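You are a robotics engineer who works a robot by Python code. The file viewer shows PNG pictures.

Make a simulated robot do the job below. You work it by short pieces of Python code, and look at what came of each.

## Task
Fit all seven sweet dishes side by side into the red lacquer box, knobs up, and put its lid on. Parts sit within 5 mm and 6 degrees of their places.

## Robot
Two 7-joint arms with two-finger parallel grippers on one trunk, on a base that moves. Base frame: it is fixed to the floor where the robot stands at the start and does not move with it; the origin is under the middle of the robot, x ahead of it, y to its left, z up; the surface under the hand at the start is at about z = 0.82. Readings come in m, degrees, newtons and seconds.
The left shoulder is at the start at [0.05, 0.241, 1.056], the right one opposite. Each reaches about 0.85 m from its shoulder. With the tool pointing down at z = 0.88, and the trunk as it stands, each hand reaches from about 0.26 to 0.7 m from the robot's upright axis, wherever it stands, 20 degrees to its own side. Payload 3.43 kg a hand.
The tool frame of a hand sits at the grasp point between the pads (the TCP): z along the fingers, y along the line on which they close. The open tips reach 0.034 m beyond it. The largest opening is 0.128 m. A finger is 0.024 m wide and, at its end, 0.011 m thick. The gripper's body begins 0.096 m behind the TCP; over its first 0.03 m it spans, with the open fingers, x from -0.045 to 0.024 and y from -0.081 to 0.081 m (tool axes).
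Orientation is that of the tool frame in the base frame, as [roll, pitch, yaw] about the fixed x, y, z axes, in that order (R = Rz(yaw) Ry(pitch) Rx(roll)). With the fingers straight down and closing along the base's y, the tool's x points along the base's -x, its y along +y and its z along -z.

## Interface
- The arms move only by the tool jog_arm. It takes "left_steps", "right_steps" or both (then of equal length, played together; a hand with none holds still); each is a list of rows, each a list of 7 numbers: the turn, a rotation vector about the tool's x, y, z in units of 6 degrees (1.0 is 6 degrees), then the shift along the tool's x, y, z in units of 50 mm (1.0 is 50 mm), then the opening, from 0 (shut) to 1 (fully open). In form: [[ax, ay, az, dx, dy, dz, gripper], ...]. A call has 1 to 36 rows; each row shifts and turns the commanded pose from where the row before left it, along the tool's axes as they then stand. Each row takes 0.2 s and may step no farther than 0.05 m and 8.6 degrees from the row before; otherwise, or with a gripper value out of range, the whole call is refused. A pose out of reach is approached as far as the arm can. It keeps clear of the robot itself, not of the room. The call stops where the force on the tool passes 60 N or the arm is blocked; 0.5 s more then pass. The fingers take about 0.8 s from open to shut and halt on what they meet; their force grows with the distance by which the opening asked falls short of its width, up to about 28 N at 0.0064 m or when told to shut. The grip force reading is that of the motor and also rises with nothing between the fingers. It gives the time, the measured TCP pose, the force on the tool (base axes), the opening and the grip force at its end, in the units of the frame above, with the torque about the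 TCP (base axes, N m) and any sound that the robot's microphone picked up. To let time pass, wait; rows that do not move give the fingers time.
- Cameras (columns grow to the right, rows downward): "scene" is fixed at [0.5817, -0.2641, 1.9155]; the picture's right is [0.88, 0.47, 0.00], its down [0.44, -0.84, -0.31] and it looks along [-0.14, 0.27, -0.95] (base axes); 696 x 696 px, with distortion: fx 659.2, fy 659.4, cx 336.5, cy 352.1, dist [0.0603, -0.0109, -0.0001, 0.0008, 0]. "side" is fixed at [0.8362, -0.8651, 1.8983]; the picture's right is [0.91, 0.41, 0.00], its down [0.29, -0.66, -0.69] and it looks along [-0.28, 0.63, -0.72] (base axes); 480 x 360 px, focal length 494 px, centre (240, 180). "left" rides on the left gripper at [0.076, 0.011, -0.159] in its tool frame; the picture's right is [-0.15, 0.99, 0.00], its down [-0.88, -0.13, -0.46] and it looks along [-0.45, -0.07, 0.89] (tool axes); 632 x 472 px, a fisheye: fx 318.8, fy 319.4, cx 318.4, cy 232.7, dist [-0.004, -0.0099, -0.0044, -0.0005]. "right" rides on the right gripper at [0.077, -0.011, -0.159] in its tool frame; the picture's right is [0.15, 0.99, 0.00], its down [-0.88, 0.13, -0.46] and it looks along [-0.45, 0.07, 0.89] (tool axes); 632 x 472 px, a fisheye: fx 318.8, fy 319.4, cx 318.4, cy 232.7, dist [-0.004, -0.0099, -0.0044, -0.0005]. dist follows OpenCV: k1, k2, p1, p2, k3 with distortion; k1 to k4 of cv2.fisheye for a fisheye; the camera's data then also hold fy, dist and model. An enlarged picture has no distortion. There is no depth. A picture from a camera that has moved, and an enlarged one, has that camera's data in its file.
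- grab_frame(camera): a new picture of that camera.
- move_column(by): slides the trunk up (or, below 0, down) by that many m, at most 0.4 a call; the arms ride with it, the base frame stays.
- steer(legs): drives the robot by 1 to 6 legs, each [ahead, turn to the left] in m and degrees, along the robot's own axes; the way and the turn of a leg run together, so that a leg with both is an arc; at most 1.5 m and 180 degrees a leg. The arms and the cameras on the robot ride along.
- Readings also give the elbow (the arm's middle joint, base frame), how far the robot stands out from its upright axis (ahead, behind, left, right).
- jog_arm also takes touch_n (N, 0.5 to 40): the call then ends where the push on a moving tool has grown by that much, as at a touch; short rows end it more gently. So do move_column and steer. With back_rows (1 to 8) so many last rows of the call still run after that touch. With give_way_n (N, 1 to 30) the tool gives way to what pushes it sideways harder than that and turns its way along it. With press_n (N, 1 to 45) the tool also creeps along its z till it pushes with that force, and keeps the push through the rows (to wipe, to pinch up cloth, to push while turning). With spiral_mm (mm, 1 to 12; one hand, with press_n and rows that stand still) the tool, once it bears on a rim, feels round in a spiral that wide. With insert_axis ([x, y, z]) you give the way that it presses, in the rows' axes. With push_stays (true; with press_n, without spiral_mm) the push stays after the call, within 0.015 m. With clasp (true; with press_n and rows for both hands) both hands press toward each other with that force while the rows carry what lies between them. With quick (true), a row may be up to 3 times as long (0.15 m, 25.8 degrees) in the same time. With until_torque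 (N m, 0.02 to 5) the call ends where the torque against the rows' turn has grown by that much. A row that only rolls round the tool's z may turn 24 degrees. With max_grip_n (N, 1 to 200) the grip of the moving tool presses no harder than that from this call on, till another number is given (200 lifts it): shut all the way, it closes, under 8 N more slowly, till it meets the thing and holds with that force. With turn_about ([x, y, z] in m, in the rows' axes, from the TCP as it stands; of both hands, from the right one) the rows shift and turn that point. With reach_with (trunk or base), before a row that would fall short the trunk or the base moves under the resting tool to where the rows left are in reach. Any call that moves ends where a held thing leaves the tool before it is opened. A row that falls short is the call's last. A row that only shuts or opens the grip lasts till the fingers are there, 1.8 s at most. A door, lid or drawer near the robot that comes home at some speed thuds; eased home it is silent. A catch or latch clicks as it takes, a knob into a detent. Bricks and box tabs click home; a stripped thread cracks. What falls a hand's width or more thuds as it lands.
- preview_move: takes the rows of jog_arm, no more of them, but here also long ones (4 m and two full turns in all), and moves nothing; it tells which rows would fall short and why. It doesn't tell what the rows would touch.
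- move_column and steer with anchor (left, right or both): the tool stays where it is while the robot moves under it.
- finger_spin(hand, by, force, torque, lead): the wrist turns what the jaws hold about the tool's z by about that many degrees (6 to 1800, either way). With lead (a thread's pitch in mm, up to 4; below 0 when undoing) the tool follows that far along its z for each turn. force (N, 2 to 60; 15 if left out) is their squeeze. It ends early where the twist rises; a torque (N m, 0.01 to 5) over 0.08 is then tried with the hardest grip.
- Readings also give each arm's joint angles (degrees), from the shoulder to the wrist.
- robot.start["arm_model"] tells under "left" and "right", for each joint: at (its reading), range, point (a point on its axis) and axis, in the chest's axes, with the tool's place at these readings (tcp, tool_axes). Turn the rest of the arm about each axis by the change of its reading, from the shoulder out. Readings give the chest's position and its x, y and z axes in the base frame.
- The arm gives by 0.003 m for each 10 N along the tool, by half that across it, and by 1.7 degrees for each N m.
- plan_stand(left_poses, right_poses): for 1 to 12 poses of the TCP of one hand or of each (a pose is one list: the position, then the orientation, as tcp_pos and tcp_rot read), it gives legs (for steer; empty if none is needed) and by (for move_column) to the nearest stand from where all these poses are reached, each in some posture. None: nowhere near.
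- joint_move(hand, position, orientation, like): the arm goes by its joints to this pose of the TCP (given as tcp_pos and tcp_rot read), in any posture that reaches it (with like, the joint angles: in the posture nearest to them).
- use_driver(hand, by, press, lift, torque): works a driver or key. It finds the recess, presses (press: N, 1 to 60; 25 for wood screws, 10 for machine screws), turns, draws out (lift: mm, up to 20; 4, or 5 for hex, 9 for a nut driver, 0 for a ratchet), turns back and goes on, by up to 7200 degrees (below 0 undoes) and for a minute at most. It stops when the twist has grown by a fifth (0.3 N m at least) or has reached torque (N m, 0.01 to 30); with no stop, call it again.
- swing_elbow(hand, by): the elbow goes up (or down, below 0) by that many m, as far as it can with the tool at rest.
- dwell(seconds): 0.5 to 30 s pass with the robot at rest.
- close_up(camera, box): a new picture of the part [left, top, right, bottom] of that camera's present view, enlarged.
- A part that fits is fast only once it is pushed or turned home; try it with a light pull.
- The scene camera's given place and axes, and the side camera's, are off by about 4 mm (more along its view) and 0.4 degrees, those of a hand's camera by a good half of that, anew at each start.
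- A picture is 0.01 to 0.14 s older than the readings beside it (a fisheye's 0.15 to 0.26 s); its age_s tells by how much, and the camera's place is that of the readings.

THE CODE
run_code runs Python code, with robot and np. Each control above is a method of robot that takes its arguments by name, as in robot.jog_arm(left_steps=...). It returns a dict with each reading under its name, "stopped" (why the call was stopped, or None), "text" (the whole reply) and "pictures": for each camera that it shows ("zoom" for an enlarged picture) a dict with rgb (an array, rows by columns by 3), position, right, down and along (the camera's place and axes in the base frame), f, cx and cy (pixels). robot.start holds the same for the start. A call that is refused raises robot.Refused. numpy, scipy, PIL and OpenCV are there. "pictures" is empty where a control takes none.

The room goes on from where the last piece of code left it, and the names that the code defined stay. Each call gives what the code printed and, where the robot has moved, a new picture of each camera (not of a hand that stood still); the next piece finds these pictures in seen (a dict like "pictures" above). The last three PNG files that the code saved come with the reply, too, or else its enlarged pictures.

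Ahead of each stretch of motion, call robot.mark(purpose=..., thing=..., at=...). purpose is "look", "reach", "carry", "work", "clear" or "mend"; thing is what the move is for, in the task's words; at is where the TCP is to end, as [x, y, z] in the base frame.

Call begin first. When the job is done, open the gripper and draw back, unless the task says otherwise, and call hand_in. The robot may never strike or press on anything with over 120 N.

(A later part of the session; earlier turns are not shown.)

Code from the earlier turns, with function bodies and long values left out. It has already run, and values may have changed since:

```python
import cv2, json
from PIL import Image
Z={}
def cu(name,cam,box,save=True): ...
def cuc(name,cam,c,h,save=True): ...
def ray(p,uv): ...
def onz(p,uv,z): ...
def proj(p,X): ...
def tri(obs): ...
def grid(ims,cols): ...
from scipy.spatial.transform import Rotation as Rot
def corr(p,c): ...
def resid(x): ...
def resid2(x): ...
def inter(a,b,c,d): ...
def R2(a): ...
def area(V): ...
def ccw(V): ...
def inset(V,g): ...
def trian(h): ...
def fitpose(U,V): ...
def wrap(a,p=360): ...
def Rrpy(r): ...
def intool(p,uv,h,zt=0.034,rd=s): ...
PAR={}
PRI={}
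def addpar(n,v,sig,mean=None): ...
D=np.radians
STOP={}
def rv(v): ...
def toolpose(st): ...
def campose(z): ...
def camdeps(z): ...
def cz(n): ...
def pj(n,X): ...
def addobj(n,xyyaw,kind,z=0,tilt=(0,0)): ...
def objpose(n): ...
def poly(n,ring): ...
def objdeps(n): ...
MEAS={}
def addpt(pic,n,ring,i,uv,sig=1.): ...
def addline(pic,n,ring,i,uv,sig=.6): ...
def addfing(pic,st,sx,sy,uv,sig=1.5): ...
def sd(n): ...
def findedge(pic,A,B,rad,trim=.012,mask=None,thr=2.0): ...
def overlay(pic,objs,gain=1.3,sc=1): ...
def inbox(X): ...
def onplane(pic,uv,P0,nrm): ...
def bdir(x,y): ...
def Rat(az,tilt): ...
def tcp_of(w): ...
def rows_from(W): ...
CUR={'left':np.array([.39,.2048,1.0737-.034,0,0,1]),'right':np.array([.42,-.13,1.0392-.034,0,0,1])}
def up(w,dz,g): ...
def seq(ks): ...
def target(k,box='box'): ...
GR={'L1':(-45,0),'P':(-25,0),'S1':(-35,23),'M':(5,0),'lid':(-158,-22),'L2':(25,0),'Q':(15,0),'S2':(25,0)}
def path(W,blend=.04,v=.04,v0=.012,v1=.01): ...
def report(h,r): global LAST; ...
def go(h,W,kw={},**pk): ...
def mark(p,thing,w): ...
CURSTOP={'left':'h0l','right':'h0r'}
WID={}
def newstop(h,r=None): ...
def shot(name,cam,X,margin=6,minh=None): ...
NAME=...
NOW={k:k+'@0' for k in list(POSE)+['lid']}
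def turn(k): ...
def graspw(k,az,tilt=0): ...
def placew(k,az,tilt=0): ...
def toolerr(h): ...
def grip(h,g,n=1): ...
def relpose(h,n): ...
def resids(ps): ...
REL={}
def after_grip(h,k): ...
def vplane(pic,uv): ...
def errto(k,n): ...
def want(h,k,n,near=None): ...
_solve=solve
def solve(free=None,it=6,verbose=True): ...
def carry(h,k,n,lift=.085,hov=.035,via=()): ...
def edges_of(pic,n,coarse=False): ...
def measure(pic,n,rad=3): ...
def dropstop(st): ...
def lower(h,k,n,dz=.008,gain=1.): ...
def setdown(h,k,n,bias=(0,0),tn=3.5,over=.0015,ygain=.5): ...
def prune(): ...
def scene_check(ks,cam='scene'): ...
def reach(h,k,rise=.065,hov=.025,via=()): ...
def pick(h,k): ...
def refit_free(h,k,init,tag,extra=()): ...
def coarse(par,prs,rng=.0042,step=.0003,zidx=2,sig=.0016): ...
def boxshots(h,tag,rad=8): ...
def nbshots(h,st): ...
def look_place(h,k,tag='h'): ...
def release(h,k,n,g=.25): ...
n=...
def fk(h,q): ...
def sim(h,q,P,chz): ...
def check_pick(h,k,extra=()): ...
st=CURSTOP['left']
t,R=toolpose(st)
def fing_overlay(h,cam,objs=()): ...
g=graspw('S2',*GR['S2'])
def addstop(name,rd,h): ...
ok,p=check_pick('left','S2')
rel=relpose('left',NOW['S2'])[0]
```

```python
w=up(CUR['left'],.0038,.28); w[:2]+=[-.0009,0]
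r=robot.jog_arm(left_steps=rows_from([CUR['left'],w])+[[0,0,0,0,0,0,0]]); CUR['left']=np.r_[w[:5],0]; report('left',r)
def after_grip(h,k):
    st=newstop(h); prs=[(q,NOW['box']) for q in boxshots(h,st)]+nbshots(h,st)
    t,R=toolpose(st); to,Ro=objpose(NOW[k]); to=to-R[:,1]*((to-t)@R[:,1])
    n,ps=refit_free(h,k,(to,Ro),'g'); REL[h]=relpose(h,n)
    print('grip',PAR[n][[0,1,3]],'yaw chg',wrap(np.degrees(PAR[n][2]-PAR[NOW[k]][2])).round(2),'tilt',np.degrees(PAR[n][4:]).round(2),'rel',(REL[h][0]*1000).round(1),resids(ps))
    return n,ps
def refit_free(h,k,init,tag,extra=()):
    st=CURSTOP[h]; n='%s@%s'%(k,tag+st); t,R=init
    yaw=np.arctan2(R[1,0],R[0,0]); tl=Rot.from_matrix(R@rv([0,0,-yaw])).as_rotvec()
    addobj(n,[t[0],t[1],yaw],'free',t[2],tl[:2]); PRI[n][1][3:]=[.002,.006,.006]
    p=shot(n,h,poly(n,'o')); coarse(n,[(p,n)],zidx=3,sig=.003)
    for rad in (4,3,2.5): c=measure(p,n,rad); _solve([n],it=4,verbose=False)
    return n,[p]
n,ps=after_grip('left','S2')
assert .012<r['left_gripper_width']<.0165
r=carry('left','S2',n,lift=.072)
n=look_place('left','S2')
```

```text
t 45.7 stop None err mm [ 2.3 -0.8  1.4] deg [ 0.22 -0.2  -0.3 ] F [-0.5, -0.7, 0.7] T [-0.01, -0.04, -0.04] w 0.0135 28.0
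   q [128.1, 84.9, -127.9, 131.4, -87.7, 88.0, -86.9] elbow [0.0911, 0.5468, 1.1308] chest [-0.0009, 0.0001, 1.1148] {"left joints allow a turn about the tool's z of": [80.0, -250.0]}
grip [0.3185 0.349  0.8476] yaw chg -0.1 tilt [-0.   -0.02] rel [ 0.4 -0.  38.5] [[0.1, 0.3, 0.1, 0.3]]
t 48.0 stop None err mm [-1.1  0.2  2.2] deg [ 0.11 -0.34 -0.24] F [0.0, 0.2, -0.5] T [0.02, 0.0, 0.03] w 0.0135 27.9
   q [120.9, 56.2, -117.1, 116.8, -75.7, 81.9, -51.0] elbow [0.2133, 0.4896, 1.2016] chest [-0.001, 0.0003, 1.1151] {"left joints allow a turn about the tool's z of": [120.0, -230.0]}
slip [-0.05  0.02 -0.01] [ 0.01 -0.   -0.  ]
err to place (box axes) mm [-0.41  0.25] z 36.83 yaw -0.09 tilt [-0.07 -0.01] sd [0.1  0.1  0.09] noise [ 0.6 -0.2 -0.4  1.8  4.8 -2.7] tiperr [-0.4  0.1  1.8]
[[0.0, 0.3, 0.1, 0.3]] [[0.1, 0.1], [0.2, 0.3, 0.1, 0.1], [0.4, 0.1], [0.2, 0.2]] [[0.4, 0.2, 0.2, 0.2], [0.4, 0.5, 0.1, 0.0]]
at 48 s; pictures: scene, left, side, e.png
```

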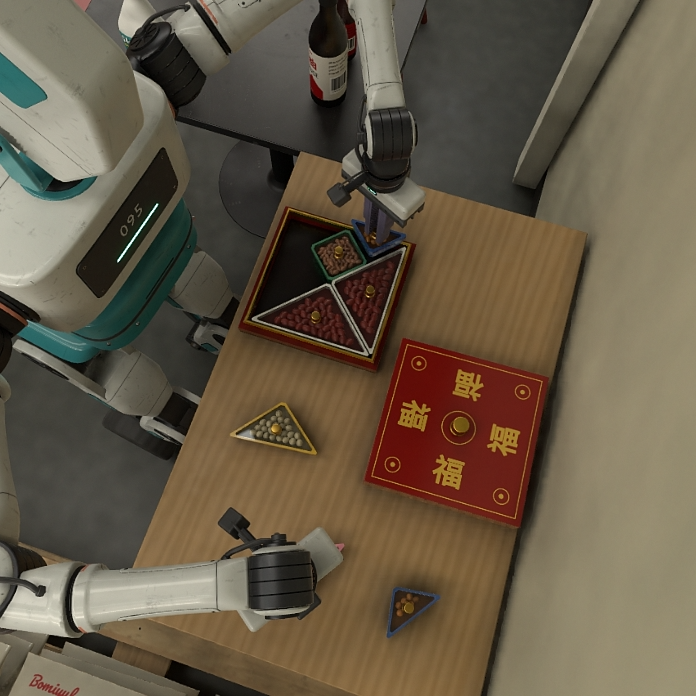

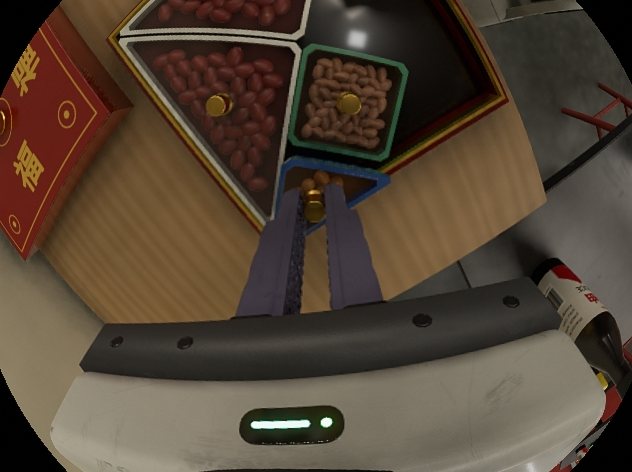

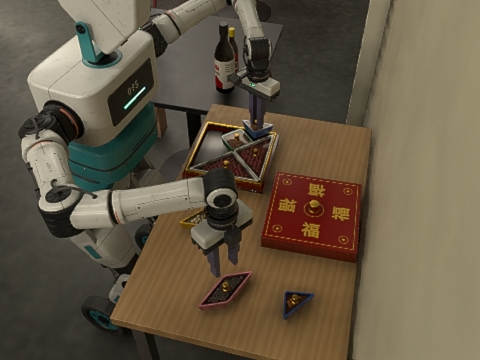

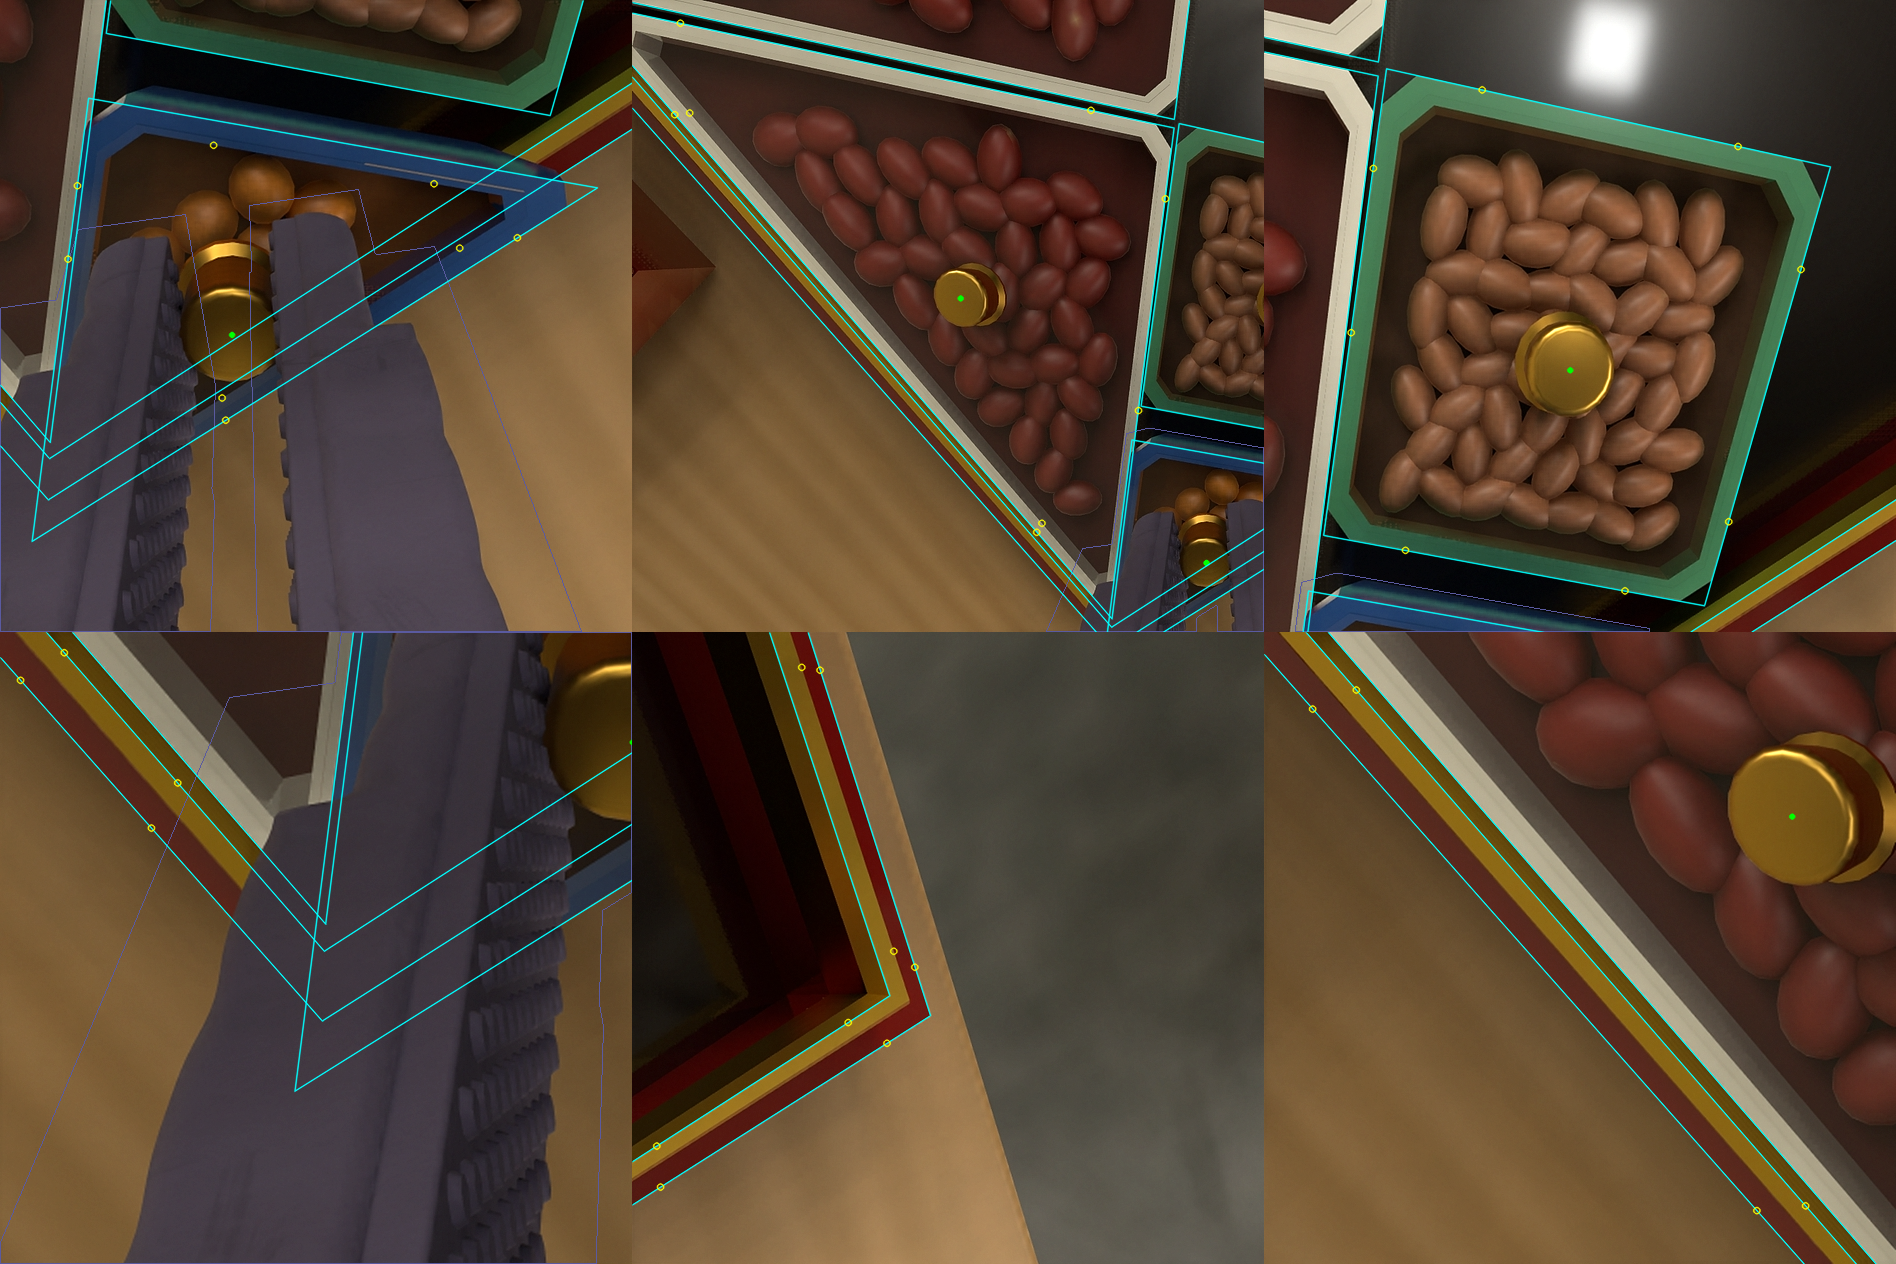

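```python
r=lower('left','S2',n,gain=.3,dz=.009)
n=look_place('left','S2')
e,ea=errto('S2',n)
if np.linalg.norm(e[:2])<.002 and abs(ea)<.8: n=setdown('left','S2',n,bias=(-.0002,.0001),tn=3.)
```

```text
t 49.4 stop None err mm [-0.4 -0.2  2.6] deg [ 0.13 -0.25 -0.33] F [0.2, 0.2, -0.4] T [0.01, 0.0, -0.01] w 0.0135 28.3
   q [117.5, 56.1, -118.3, 117.6, -79.2, 78.8, -50.1] elbow [0.2194, 0.4886, 1.1946] chest [-0.0009, 0.0001, 1.1151] {"left joints allow a turn about the tool's z of": [120.0, -220.0]}
slip [ 0.39 -0.24 -1.13] [-0.01 -0.04  0.02]
err to place (box axes) mm [ 0.15 -0.15] z 10.5 yaw 0.03 tilt [-0.14 -0.24] sd [0.08 0.07 0.08] noise [ 0.2  0.5 -0.5 -0.5 -0.7 -0.3] tiperr [-0.1  0.3  2.2]
[[0.2, 0.3, 0.3, 0.5]] [[0.1, 0.1], [0.2, 0.2, 0.3], [0.2, 0.2], [0.3, 0.1]] [[0.3, 0.1, 0.4, 0.3], [0.1, 0.3, 0.4, 0.2]]
t 50.9 stop stopped in row 5 (left hand): the force on the tool changed by as much as was asked; the commanded pose now lies on the row's line, as far along as the tool got err mm [-1.1  0.5  4.8] deg [ 0.13 -0.25 -0.31] F [-0.3, 0.4, 0.0] T [-0.01, 0.06, 0.0] w 0.0135 27.8
   q [116.4, 56.1, -118.7, 117.7, -80.2, 77.9, -49.8] elbow [0.2207, 0.4894, 1.1916] chest [-0.0009, 0.0001, 1.1151] {"left joints allow a turn about the tool's z of": [120.0, -220.0], 'stopped in row 5 (left hand)': "the force on the tool changed by as much as was asked; the commanded pose now lies on the row's line, as far along as the tool got"}
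slip [-0.27  0.26  0.73] [0.01 0.03 0.04]
err to place (box axes) mm [-0.74  0.05] z 0.58 yaw -0.03 tilt [-0.15 -0.19] sd [0.07 0.06 0.07] noise [ 0.5 -0.7  0.2 -0.3  0.2 -0.7] tiperr [-0.4 -0.1  0.2]
[[0.2, 0.2, 0.2, 0.1]] [[0.1, 0.1], [0.1, 0.1, 0.1], [0.1, 0.2], [0.1, 0.0]] [[0.1, 0.1, 0.3, 0.2], [0.1, 0.1, 0.2, 0.2]]
at 51 s; pictures: scene, left, side, e.png
```

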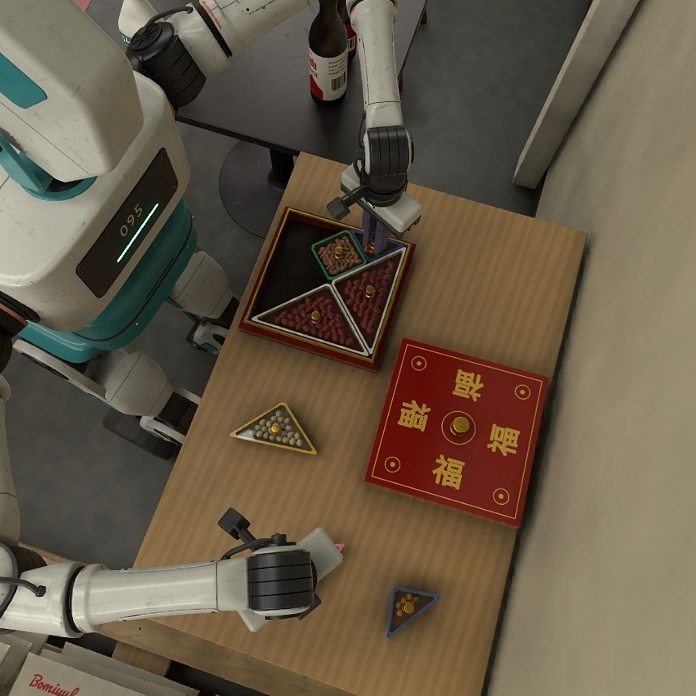

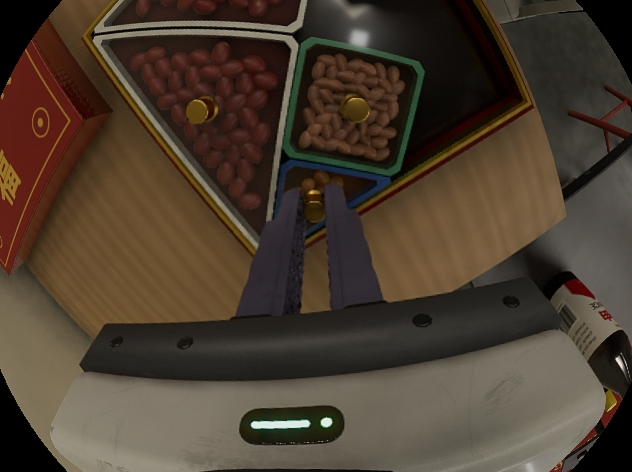

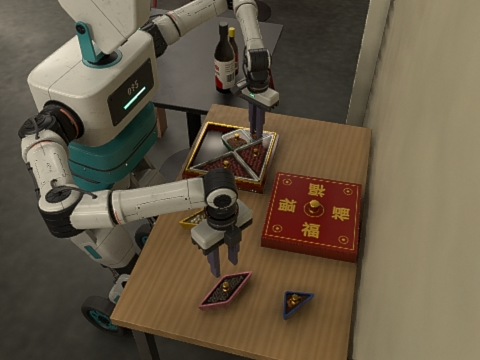

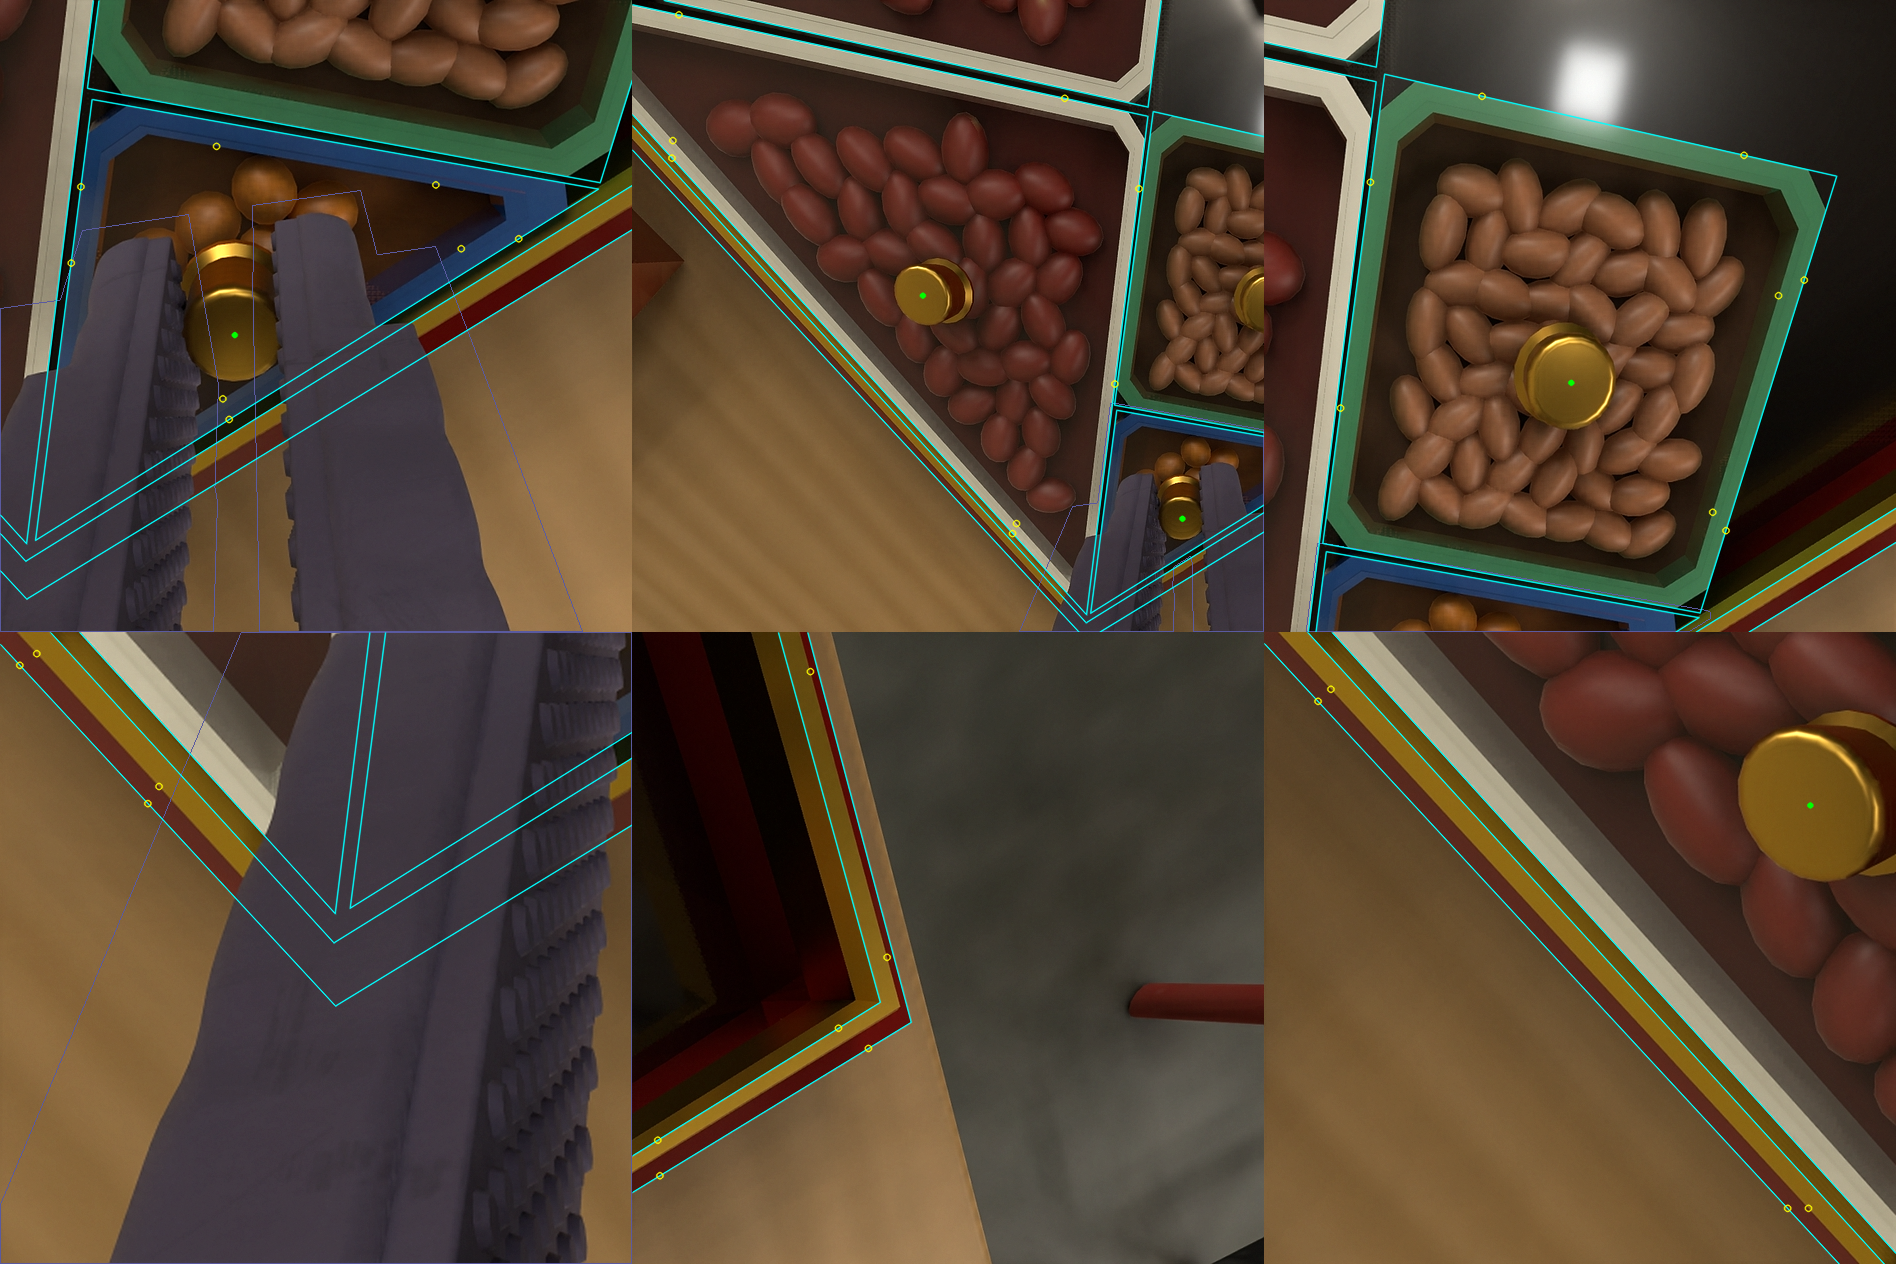

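```python
release('left','S2',n); prune(); solve(it=2)
GR['M']=(30,0)
Wl=[CUR['left'],up(CUR['left'],.05,.3)]+seq(['M'])
print(robot.preview_move(left_steps=rows_from(Wl))['text'])
PARK=np.array([.47,.42,.98,60,0,.32])
Wr=[CUR['right'],CUR['right']]+seq(['P','S1','lid'])
Wl=[CUR['left']]+[PARK]*(len(Wr)-1)
print(robot.preview_move(left_steps=rows_from(Wl),right_steps=rows_from(Wr))['text'])
Image.fromarray(scene_check(['M'])[0]).save('e.png')
```

```text
t 51.6 stop None err mm [-1.1  0.5  2. ] deg [ 0.13 -0.25 -0.31] F [0.0, -0.1, -0.6] T [0.03, 0.0, -0.01] w 0.0319 0.0
   q [116.4, 56.1, -118.7, 117.7, -80.2, 77.9, -49.8] elbow [0.2207, 0.4894, 1.1916] chest [-0.0009, 0.0001, 1.1151] {'left_mean force': [-0.06, -0.1, -0.03], 'right_mean force': [0.03, -0.08, -0.32], "left joints allow a turn about the tool's z of": [120.0, -220.0]}
released S2 [-0.56  0.23] 0.11 [[0.3, 0.3, 0.6, 0.5]] [[0.2, 0.0, 0.1, 0.1], [0.2, 0.1, 0.2], [0.2, 0.3], [0.3, 0.1], [0.1, 0.3, 0.4, 0.3], [0.1, 0.1, 0.3, 0.1, 0.4]]
n 1124 med 0.14 >3: 2
every row is in reach
every row is in reach
M [[0.2, 0.2, 0.1]];
at 52 s; pictures: scene, left, side, e.png
```

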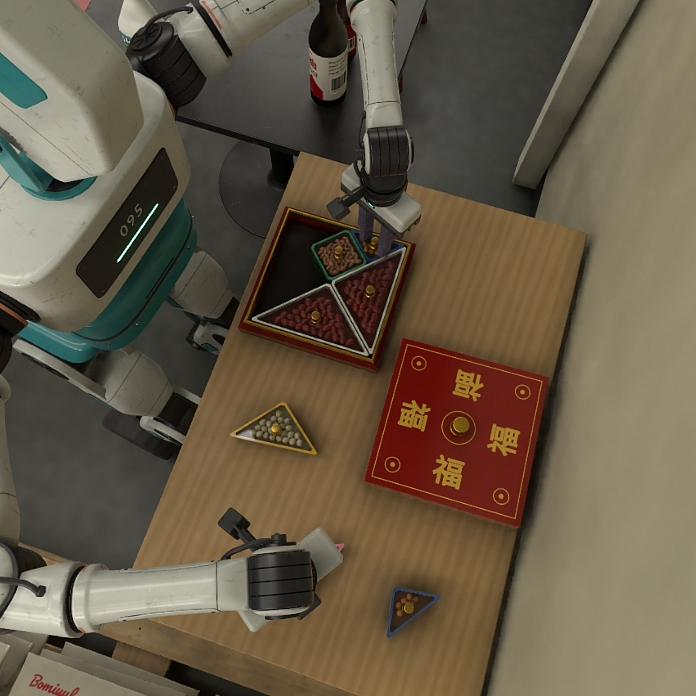

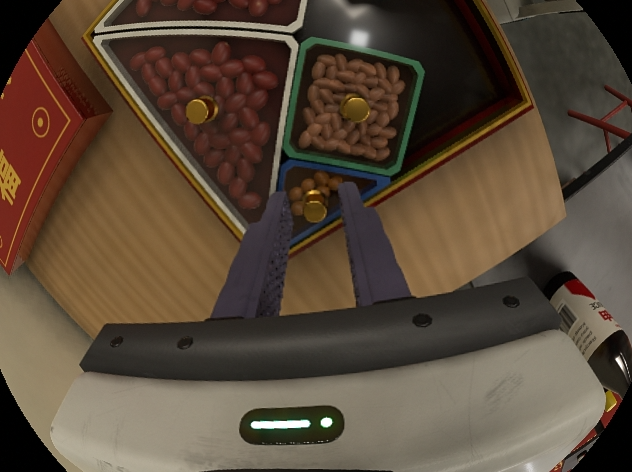

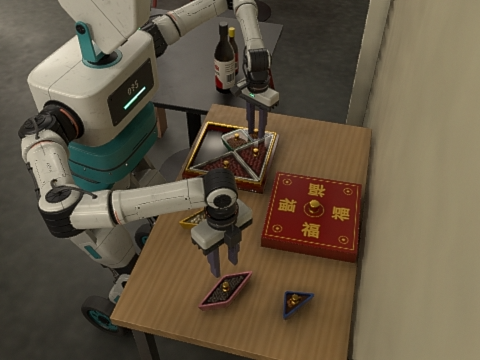

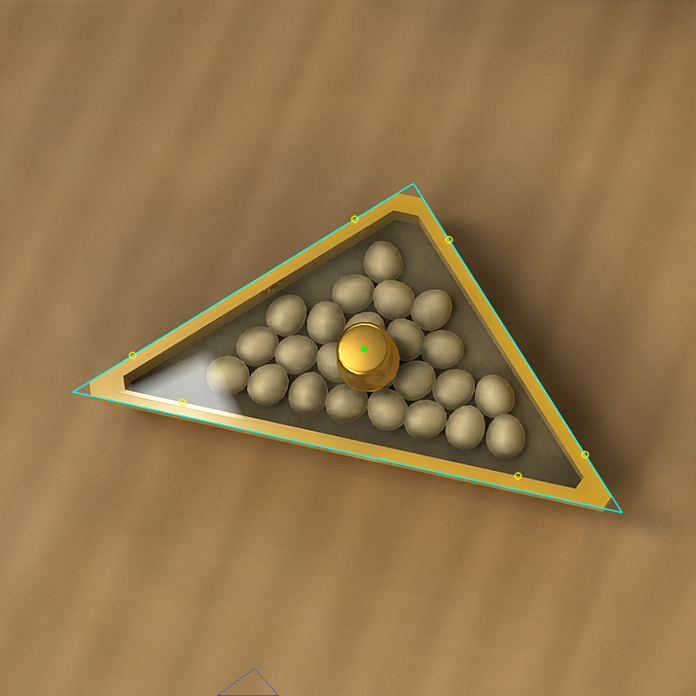

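```python
r=reach('left','M',rise=.06)
ok,p=check_pick('left','M')
Image.fromarray(overlay(p,[NOW['M']])).save('e.png')
```

```text
t 54.8 stop None err mm [-0.9 -1.   2.5] deg [ 0.05 -0.09 -0.2 ] F [0.0, -1.1, -0.1] T [0.04, 0.03, -0.02] w 0.0397 0.1
   q [106.8, -9.2, -103.3, 75.7, -69.7, 79.3, -69.0] elbow [0.3402, 0.1741, 1.1941] chest [-0.0009, 0.0001, 1.1151] {"left joints allow a turn about the tool's z of": [100.0, -160.0]}
check M True sides 3 [[0.4, 0.7, 0.7, 0.5], [0.4, 0.0, 0.4]] tip err [-1.54 -0.26  4.75] [ 0.18 -0.05 -0.14] noise [-0.64  0.6   2.23  2.28  0.62  1.12] sd [0.17 0.12 0.29]
at 55 s; pictures: scene, left, side, e.png
```

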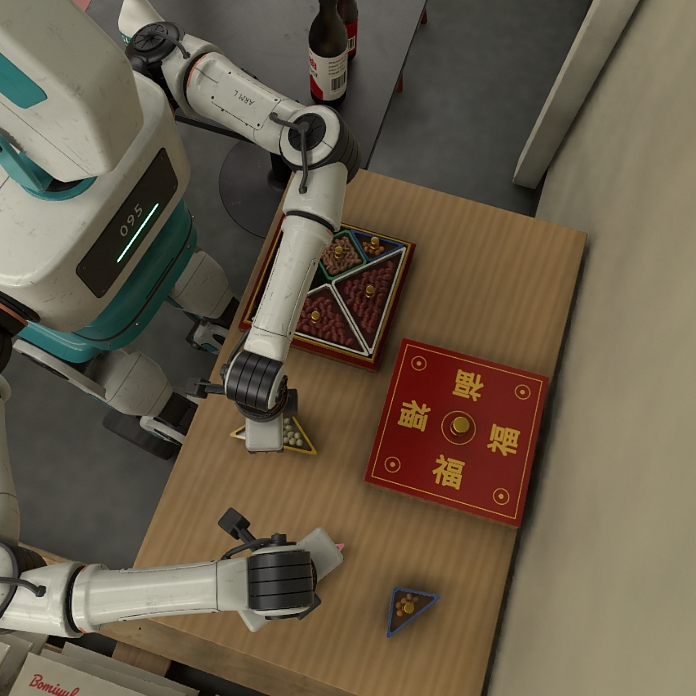

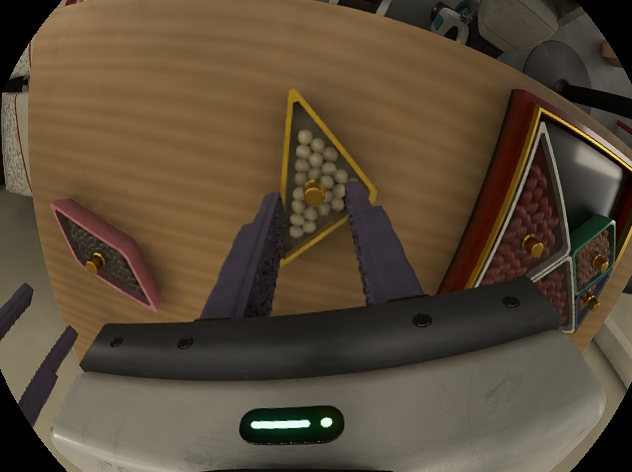

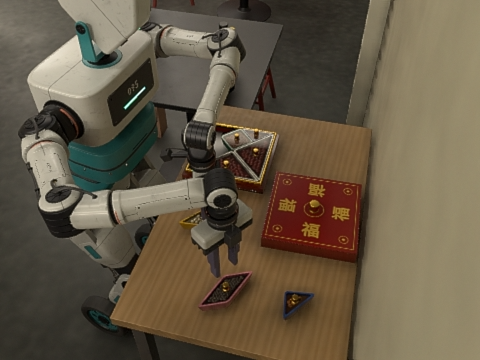

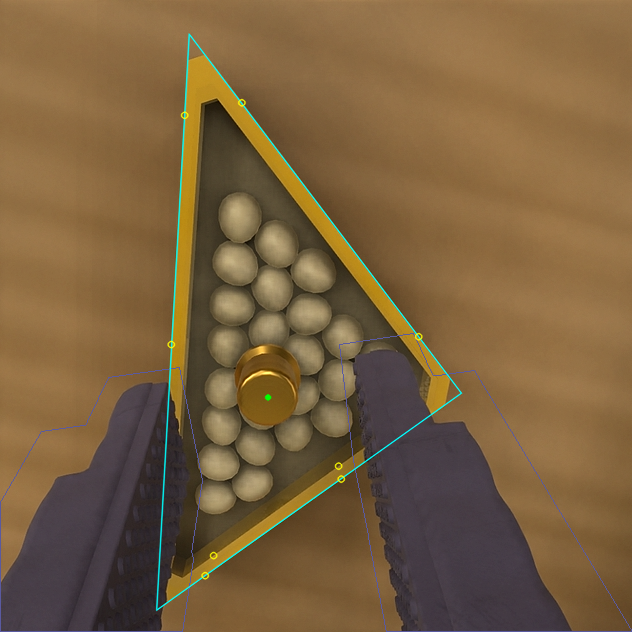

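```python
def pick(h,k,corr):
    g=graspw(k,*GR[k]); mark('reach',NAME[k],g); g[:3]-=corr
    op=CUR[h][5]; P=path([CUR[h],up(g,0,op)],v0=.008,v1=.004)
    r=robot.jog_arm(**{h+'_steps':rows_from(P)+[[0,0,0,0,0,0,0]]}); CUR[h]=np.r_[P[-1][:5],0]; report(h,r)
    n,ps=after_grip(h,k)
    assert (.021<r[h+'_gripper_width']<.027) if k=='lid' else (.012<r[h+'_gripper_width']<.0165)
    return n
n=pick('left','M',[-.001,-.0003,.0028])
pw=placew('M',*GR['M'])
o=sim('left',LAST['left_joint angles'],path([CUR['left'],up(CUR['left'],.08,0),up(pw,.07,0),up(pw,0,0)]),1.115); print(o[-1])
assert min(np.linalg.norm(e-[.14,.572,1.022]) for _,e,w in o)>.12
r=carry('left','M',n,lift=.078)
n=look_place('left','M')
```

```text
t 56.5 stop None err mm [-0.2 -0.6  1.1] deg [ 0.19 -0.12 -0.1 ] F [0.8, -0.1, -0.1] T [-0.01, 0.0, 0.0] w 0.0139 28.4
   q [104.1, -9.5, -105.5, 75.9, -71.8, 76.8, -68.7] elbow [0.3478, 0.1742, 1.1834] chest [-0.0009, 0.0001, 1.1151] {"left joints allow a turn about the tool's z of": [100.0, -160.0]}
grip [ 0.4081 -0.1167  0.8476] yaw chg -0.09 tilt [ 0.   -0.01] rel [ 0.6  0.1 36.5] [[0.2, 0.1, 0.2, 0.2]]
(array([ 119.1065,   59.5511, -117.0548,  143.582 ,  -82.5351,   77.7234,  -30.8771]), array([0.2059, 0.4994, 1.191 ]), array([0.2775, 0.2138, 1.1298]))
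t 60.0 stop None err mm [-0.9  1.4  1.1] deg [-0.07 -0.19 -0.03] F [-0.3, 0.0, -1.8] T [0.04, 0.02, -0.02] w 0.0139 28.0
   q [124.5, 60.4, -113.9, 142.8, -74.7, 81.1, -32.9] elbow [0.1926, 0.5017, 1.2041] chest [0.0002, 0.0005, 1.1162] {"left joints allow a turn about the tool's z of": [140.0, -210.0]}
slip [ 0.13  0.03 -0.26] [-0.01 -0.    0.02]
err to place (box axes) mm [-1.36  0.44] z 37.42 yaw 0.05 tilt [-0.25 -0.14] sd [0.05 0.09 0.08] noise [-0.5 -1.   1.1  0.4  1.2 -0.1] tiperr [-1.4  0.3  2.2]
[[0.1, 0.1, 0.1, 0.1]] [[0.6, 0.0, 0.1, 0.2], [0.5], [], [0.3, 0.2, 0.1]] [[0.1, 0.2, 0.1, 0.3, 0.1], [0.3, 0.4, 0.6, 0.3], [0.0, 0.5, 0.3, 0.5, 0.2], [0.4, 0.4, 0.2, 0.5, 0.7]]
at 60 s; pictures: scene, left, side, e.png
```

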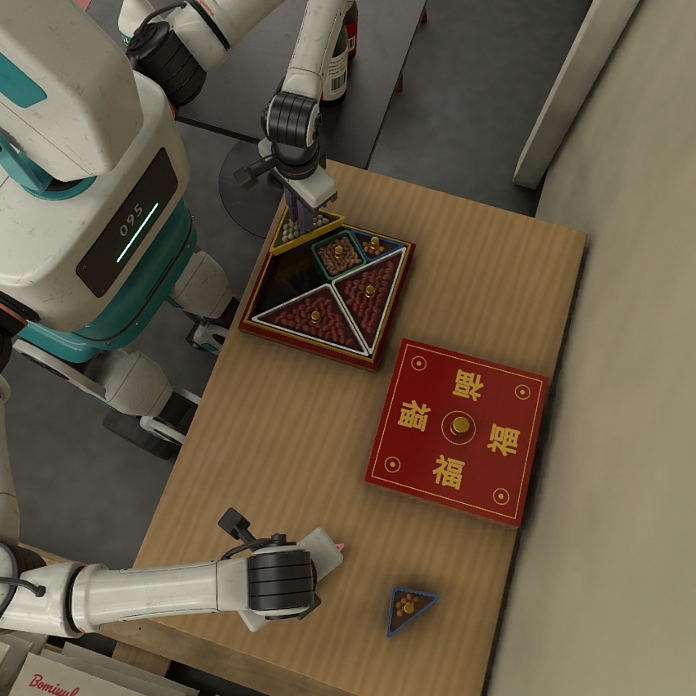

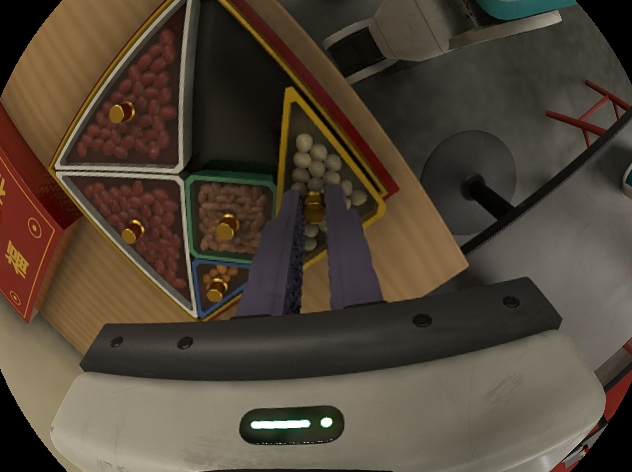

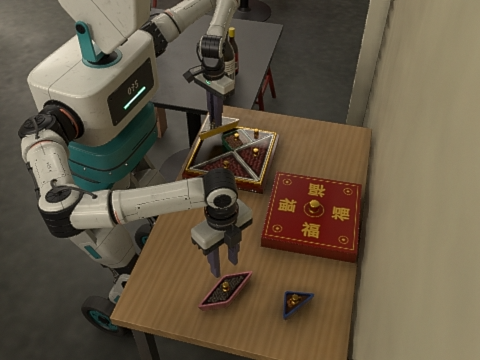

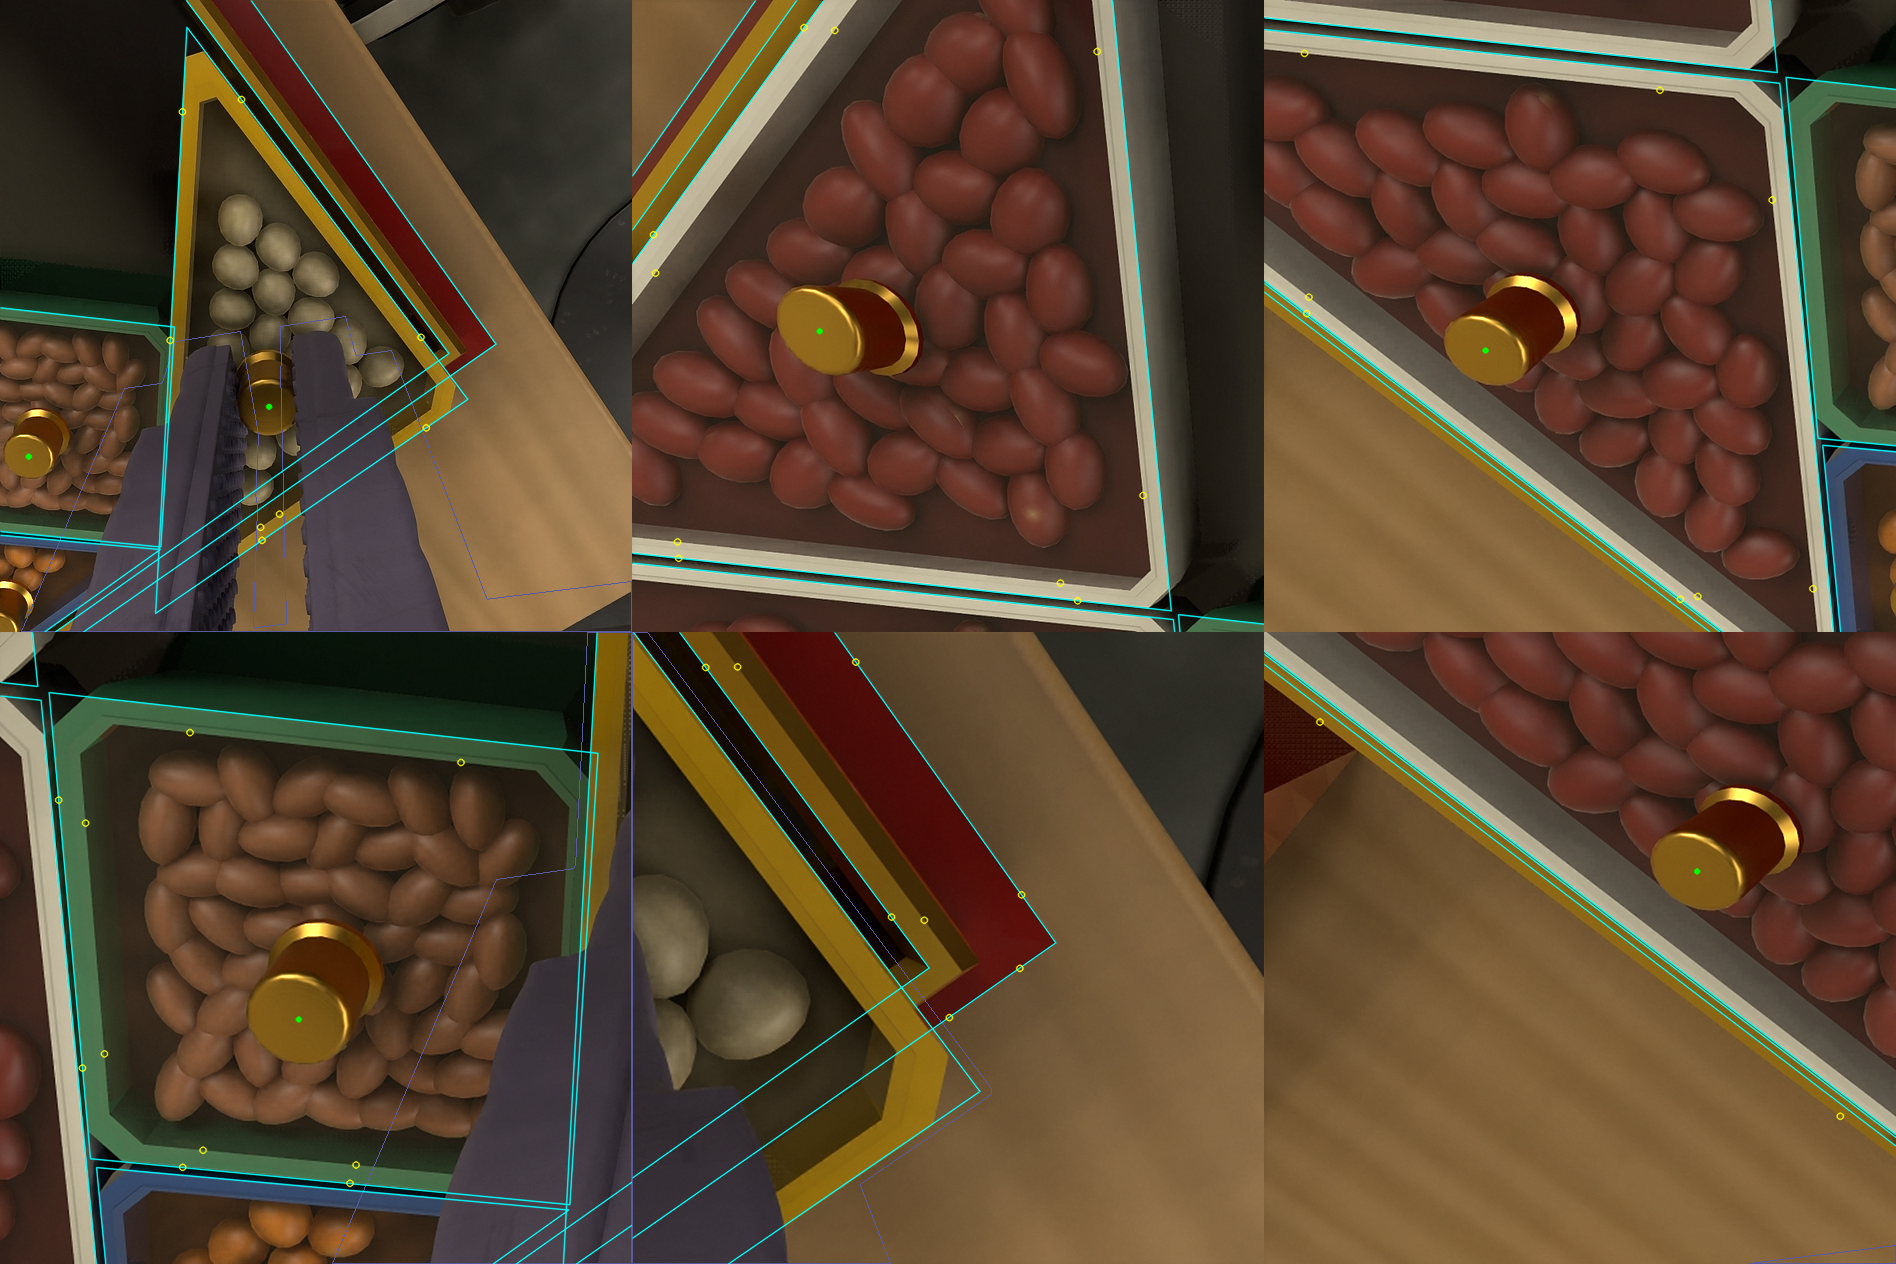

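```python
r=lower('left','M',n,gain=.5,dz=.009)
n=look_place('left','M')
e,ea=errto('M',n)
if np.linalg.norm(e[:2])<.002 and abs(ea)<.8: n=setdown('left','M',n,bias=(0,0),tn=3.)
```

```text
t 61.3 stop None err mm [-0.6  1.6  0.5] deg [-0.07 -0.19  0.02] F [0.1, 0.1, -0.9] T [0.02, 0.01, -0.01] w 0.0139 28.5
   q [119.8, 60.2, -116.7, 143.3, -81.6, 78.3, -31.8] elbow [0.2014, 0.5007, 1.191] chest [0.0003, 0.0005, 1.1162] {"left joints allow a turn about the tool's z of": [140.0, -210.0]}
slip [-0.33 -0.15  0.42] [-0.    0.02  0.  ]
err to place (box axes) mm [0.6  1.41] z 8.71 yaw 0.02 tilt [-0.28 -0.12] sd [0.04 0.09 0.1 ] noise [ 0.  -0.1  1.8  0.4  1.4 -0.6] tiperr [-0.5  1.5  2.3]
[[0.1, 0.2, 0.2, 0.0]] [[0.1, 0.2, 0.1, 0.1], [0.7], [], [0.1, 0.1, 0.2]] [[0.7, 0.3, 0.6, 0.4, 0.2], [0.1, 0.3, 0.3, 0.3, 0.2], [0.5, 0.3, 0.2, 0.5]]
t 62.8 stop stopped in row 5 (left hand): the force on the tool changed by as much as was asked; the commanded pose now lies on the row's line, as far along as the tool got err mm [-0.5  1.2  5.1] deg [-0.07 -0.19  0.03] F [-0.8, -0.8, 0.6] T [0.02, 0.04, -0.02] w 0.0139 28.3
   q [118.7, 59.5, -117.1, 143.4, -83.0, 77.6, -30.9] elbow [0.2086, 0.501, 1.188] chest [0.0002, 0.0004, 1.1162] {"left joints allow a turn about the tool's z of": [140.0, -200.0], 'stopped in row 5 (left hand)': "the force on the tool changed by as much as was asked; the commanded pose now lies on the row's line, as far along as the tool got"}
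slip [-0.06 -0.01  0.09] [-0.    0.01  0.01]
err to place (box axes) mm [ 0.53 -0.21] z 0.21 yaw 0.02 tilt [-0.28 -0.14] sd [0.04 0.07 0.09] noise [ 0.4  0.1 -1.   0.5  1.  -0.3] tiperr [-0.   1.3 -1. ]
[[0.1, 0.1, 0.0, 0.1]] [[0.4, 0.2, 0.3, 0.3, 0.3], [0.4], [0.6, 0.7], [0.3, 0.2, 0.2]] [[0.3, 0.2, 0.2, 0.5, 0.2], [0.4, 0.6, 0.2, 0.7, 0.3], [0.5, 0.2, 0.3, 0.3]]
at 63 s; pictures: scene, left, side, e.png
```

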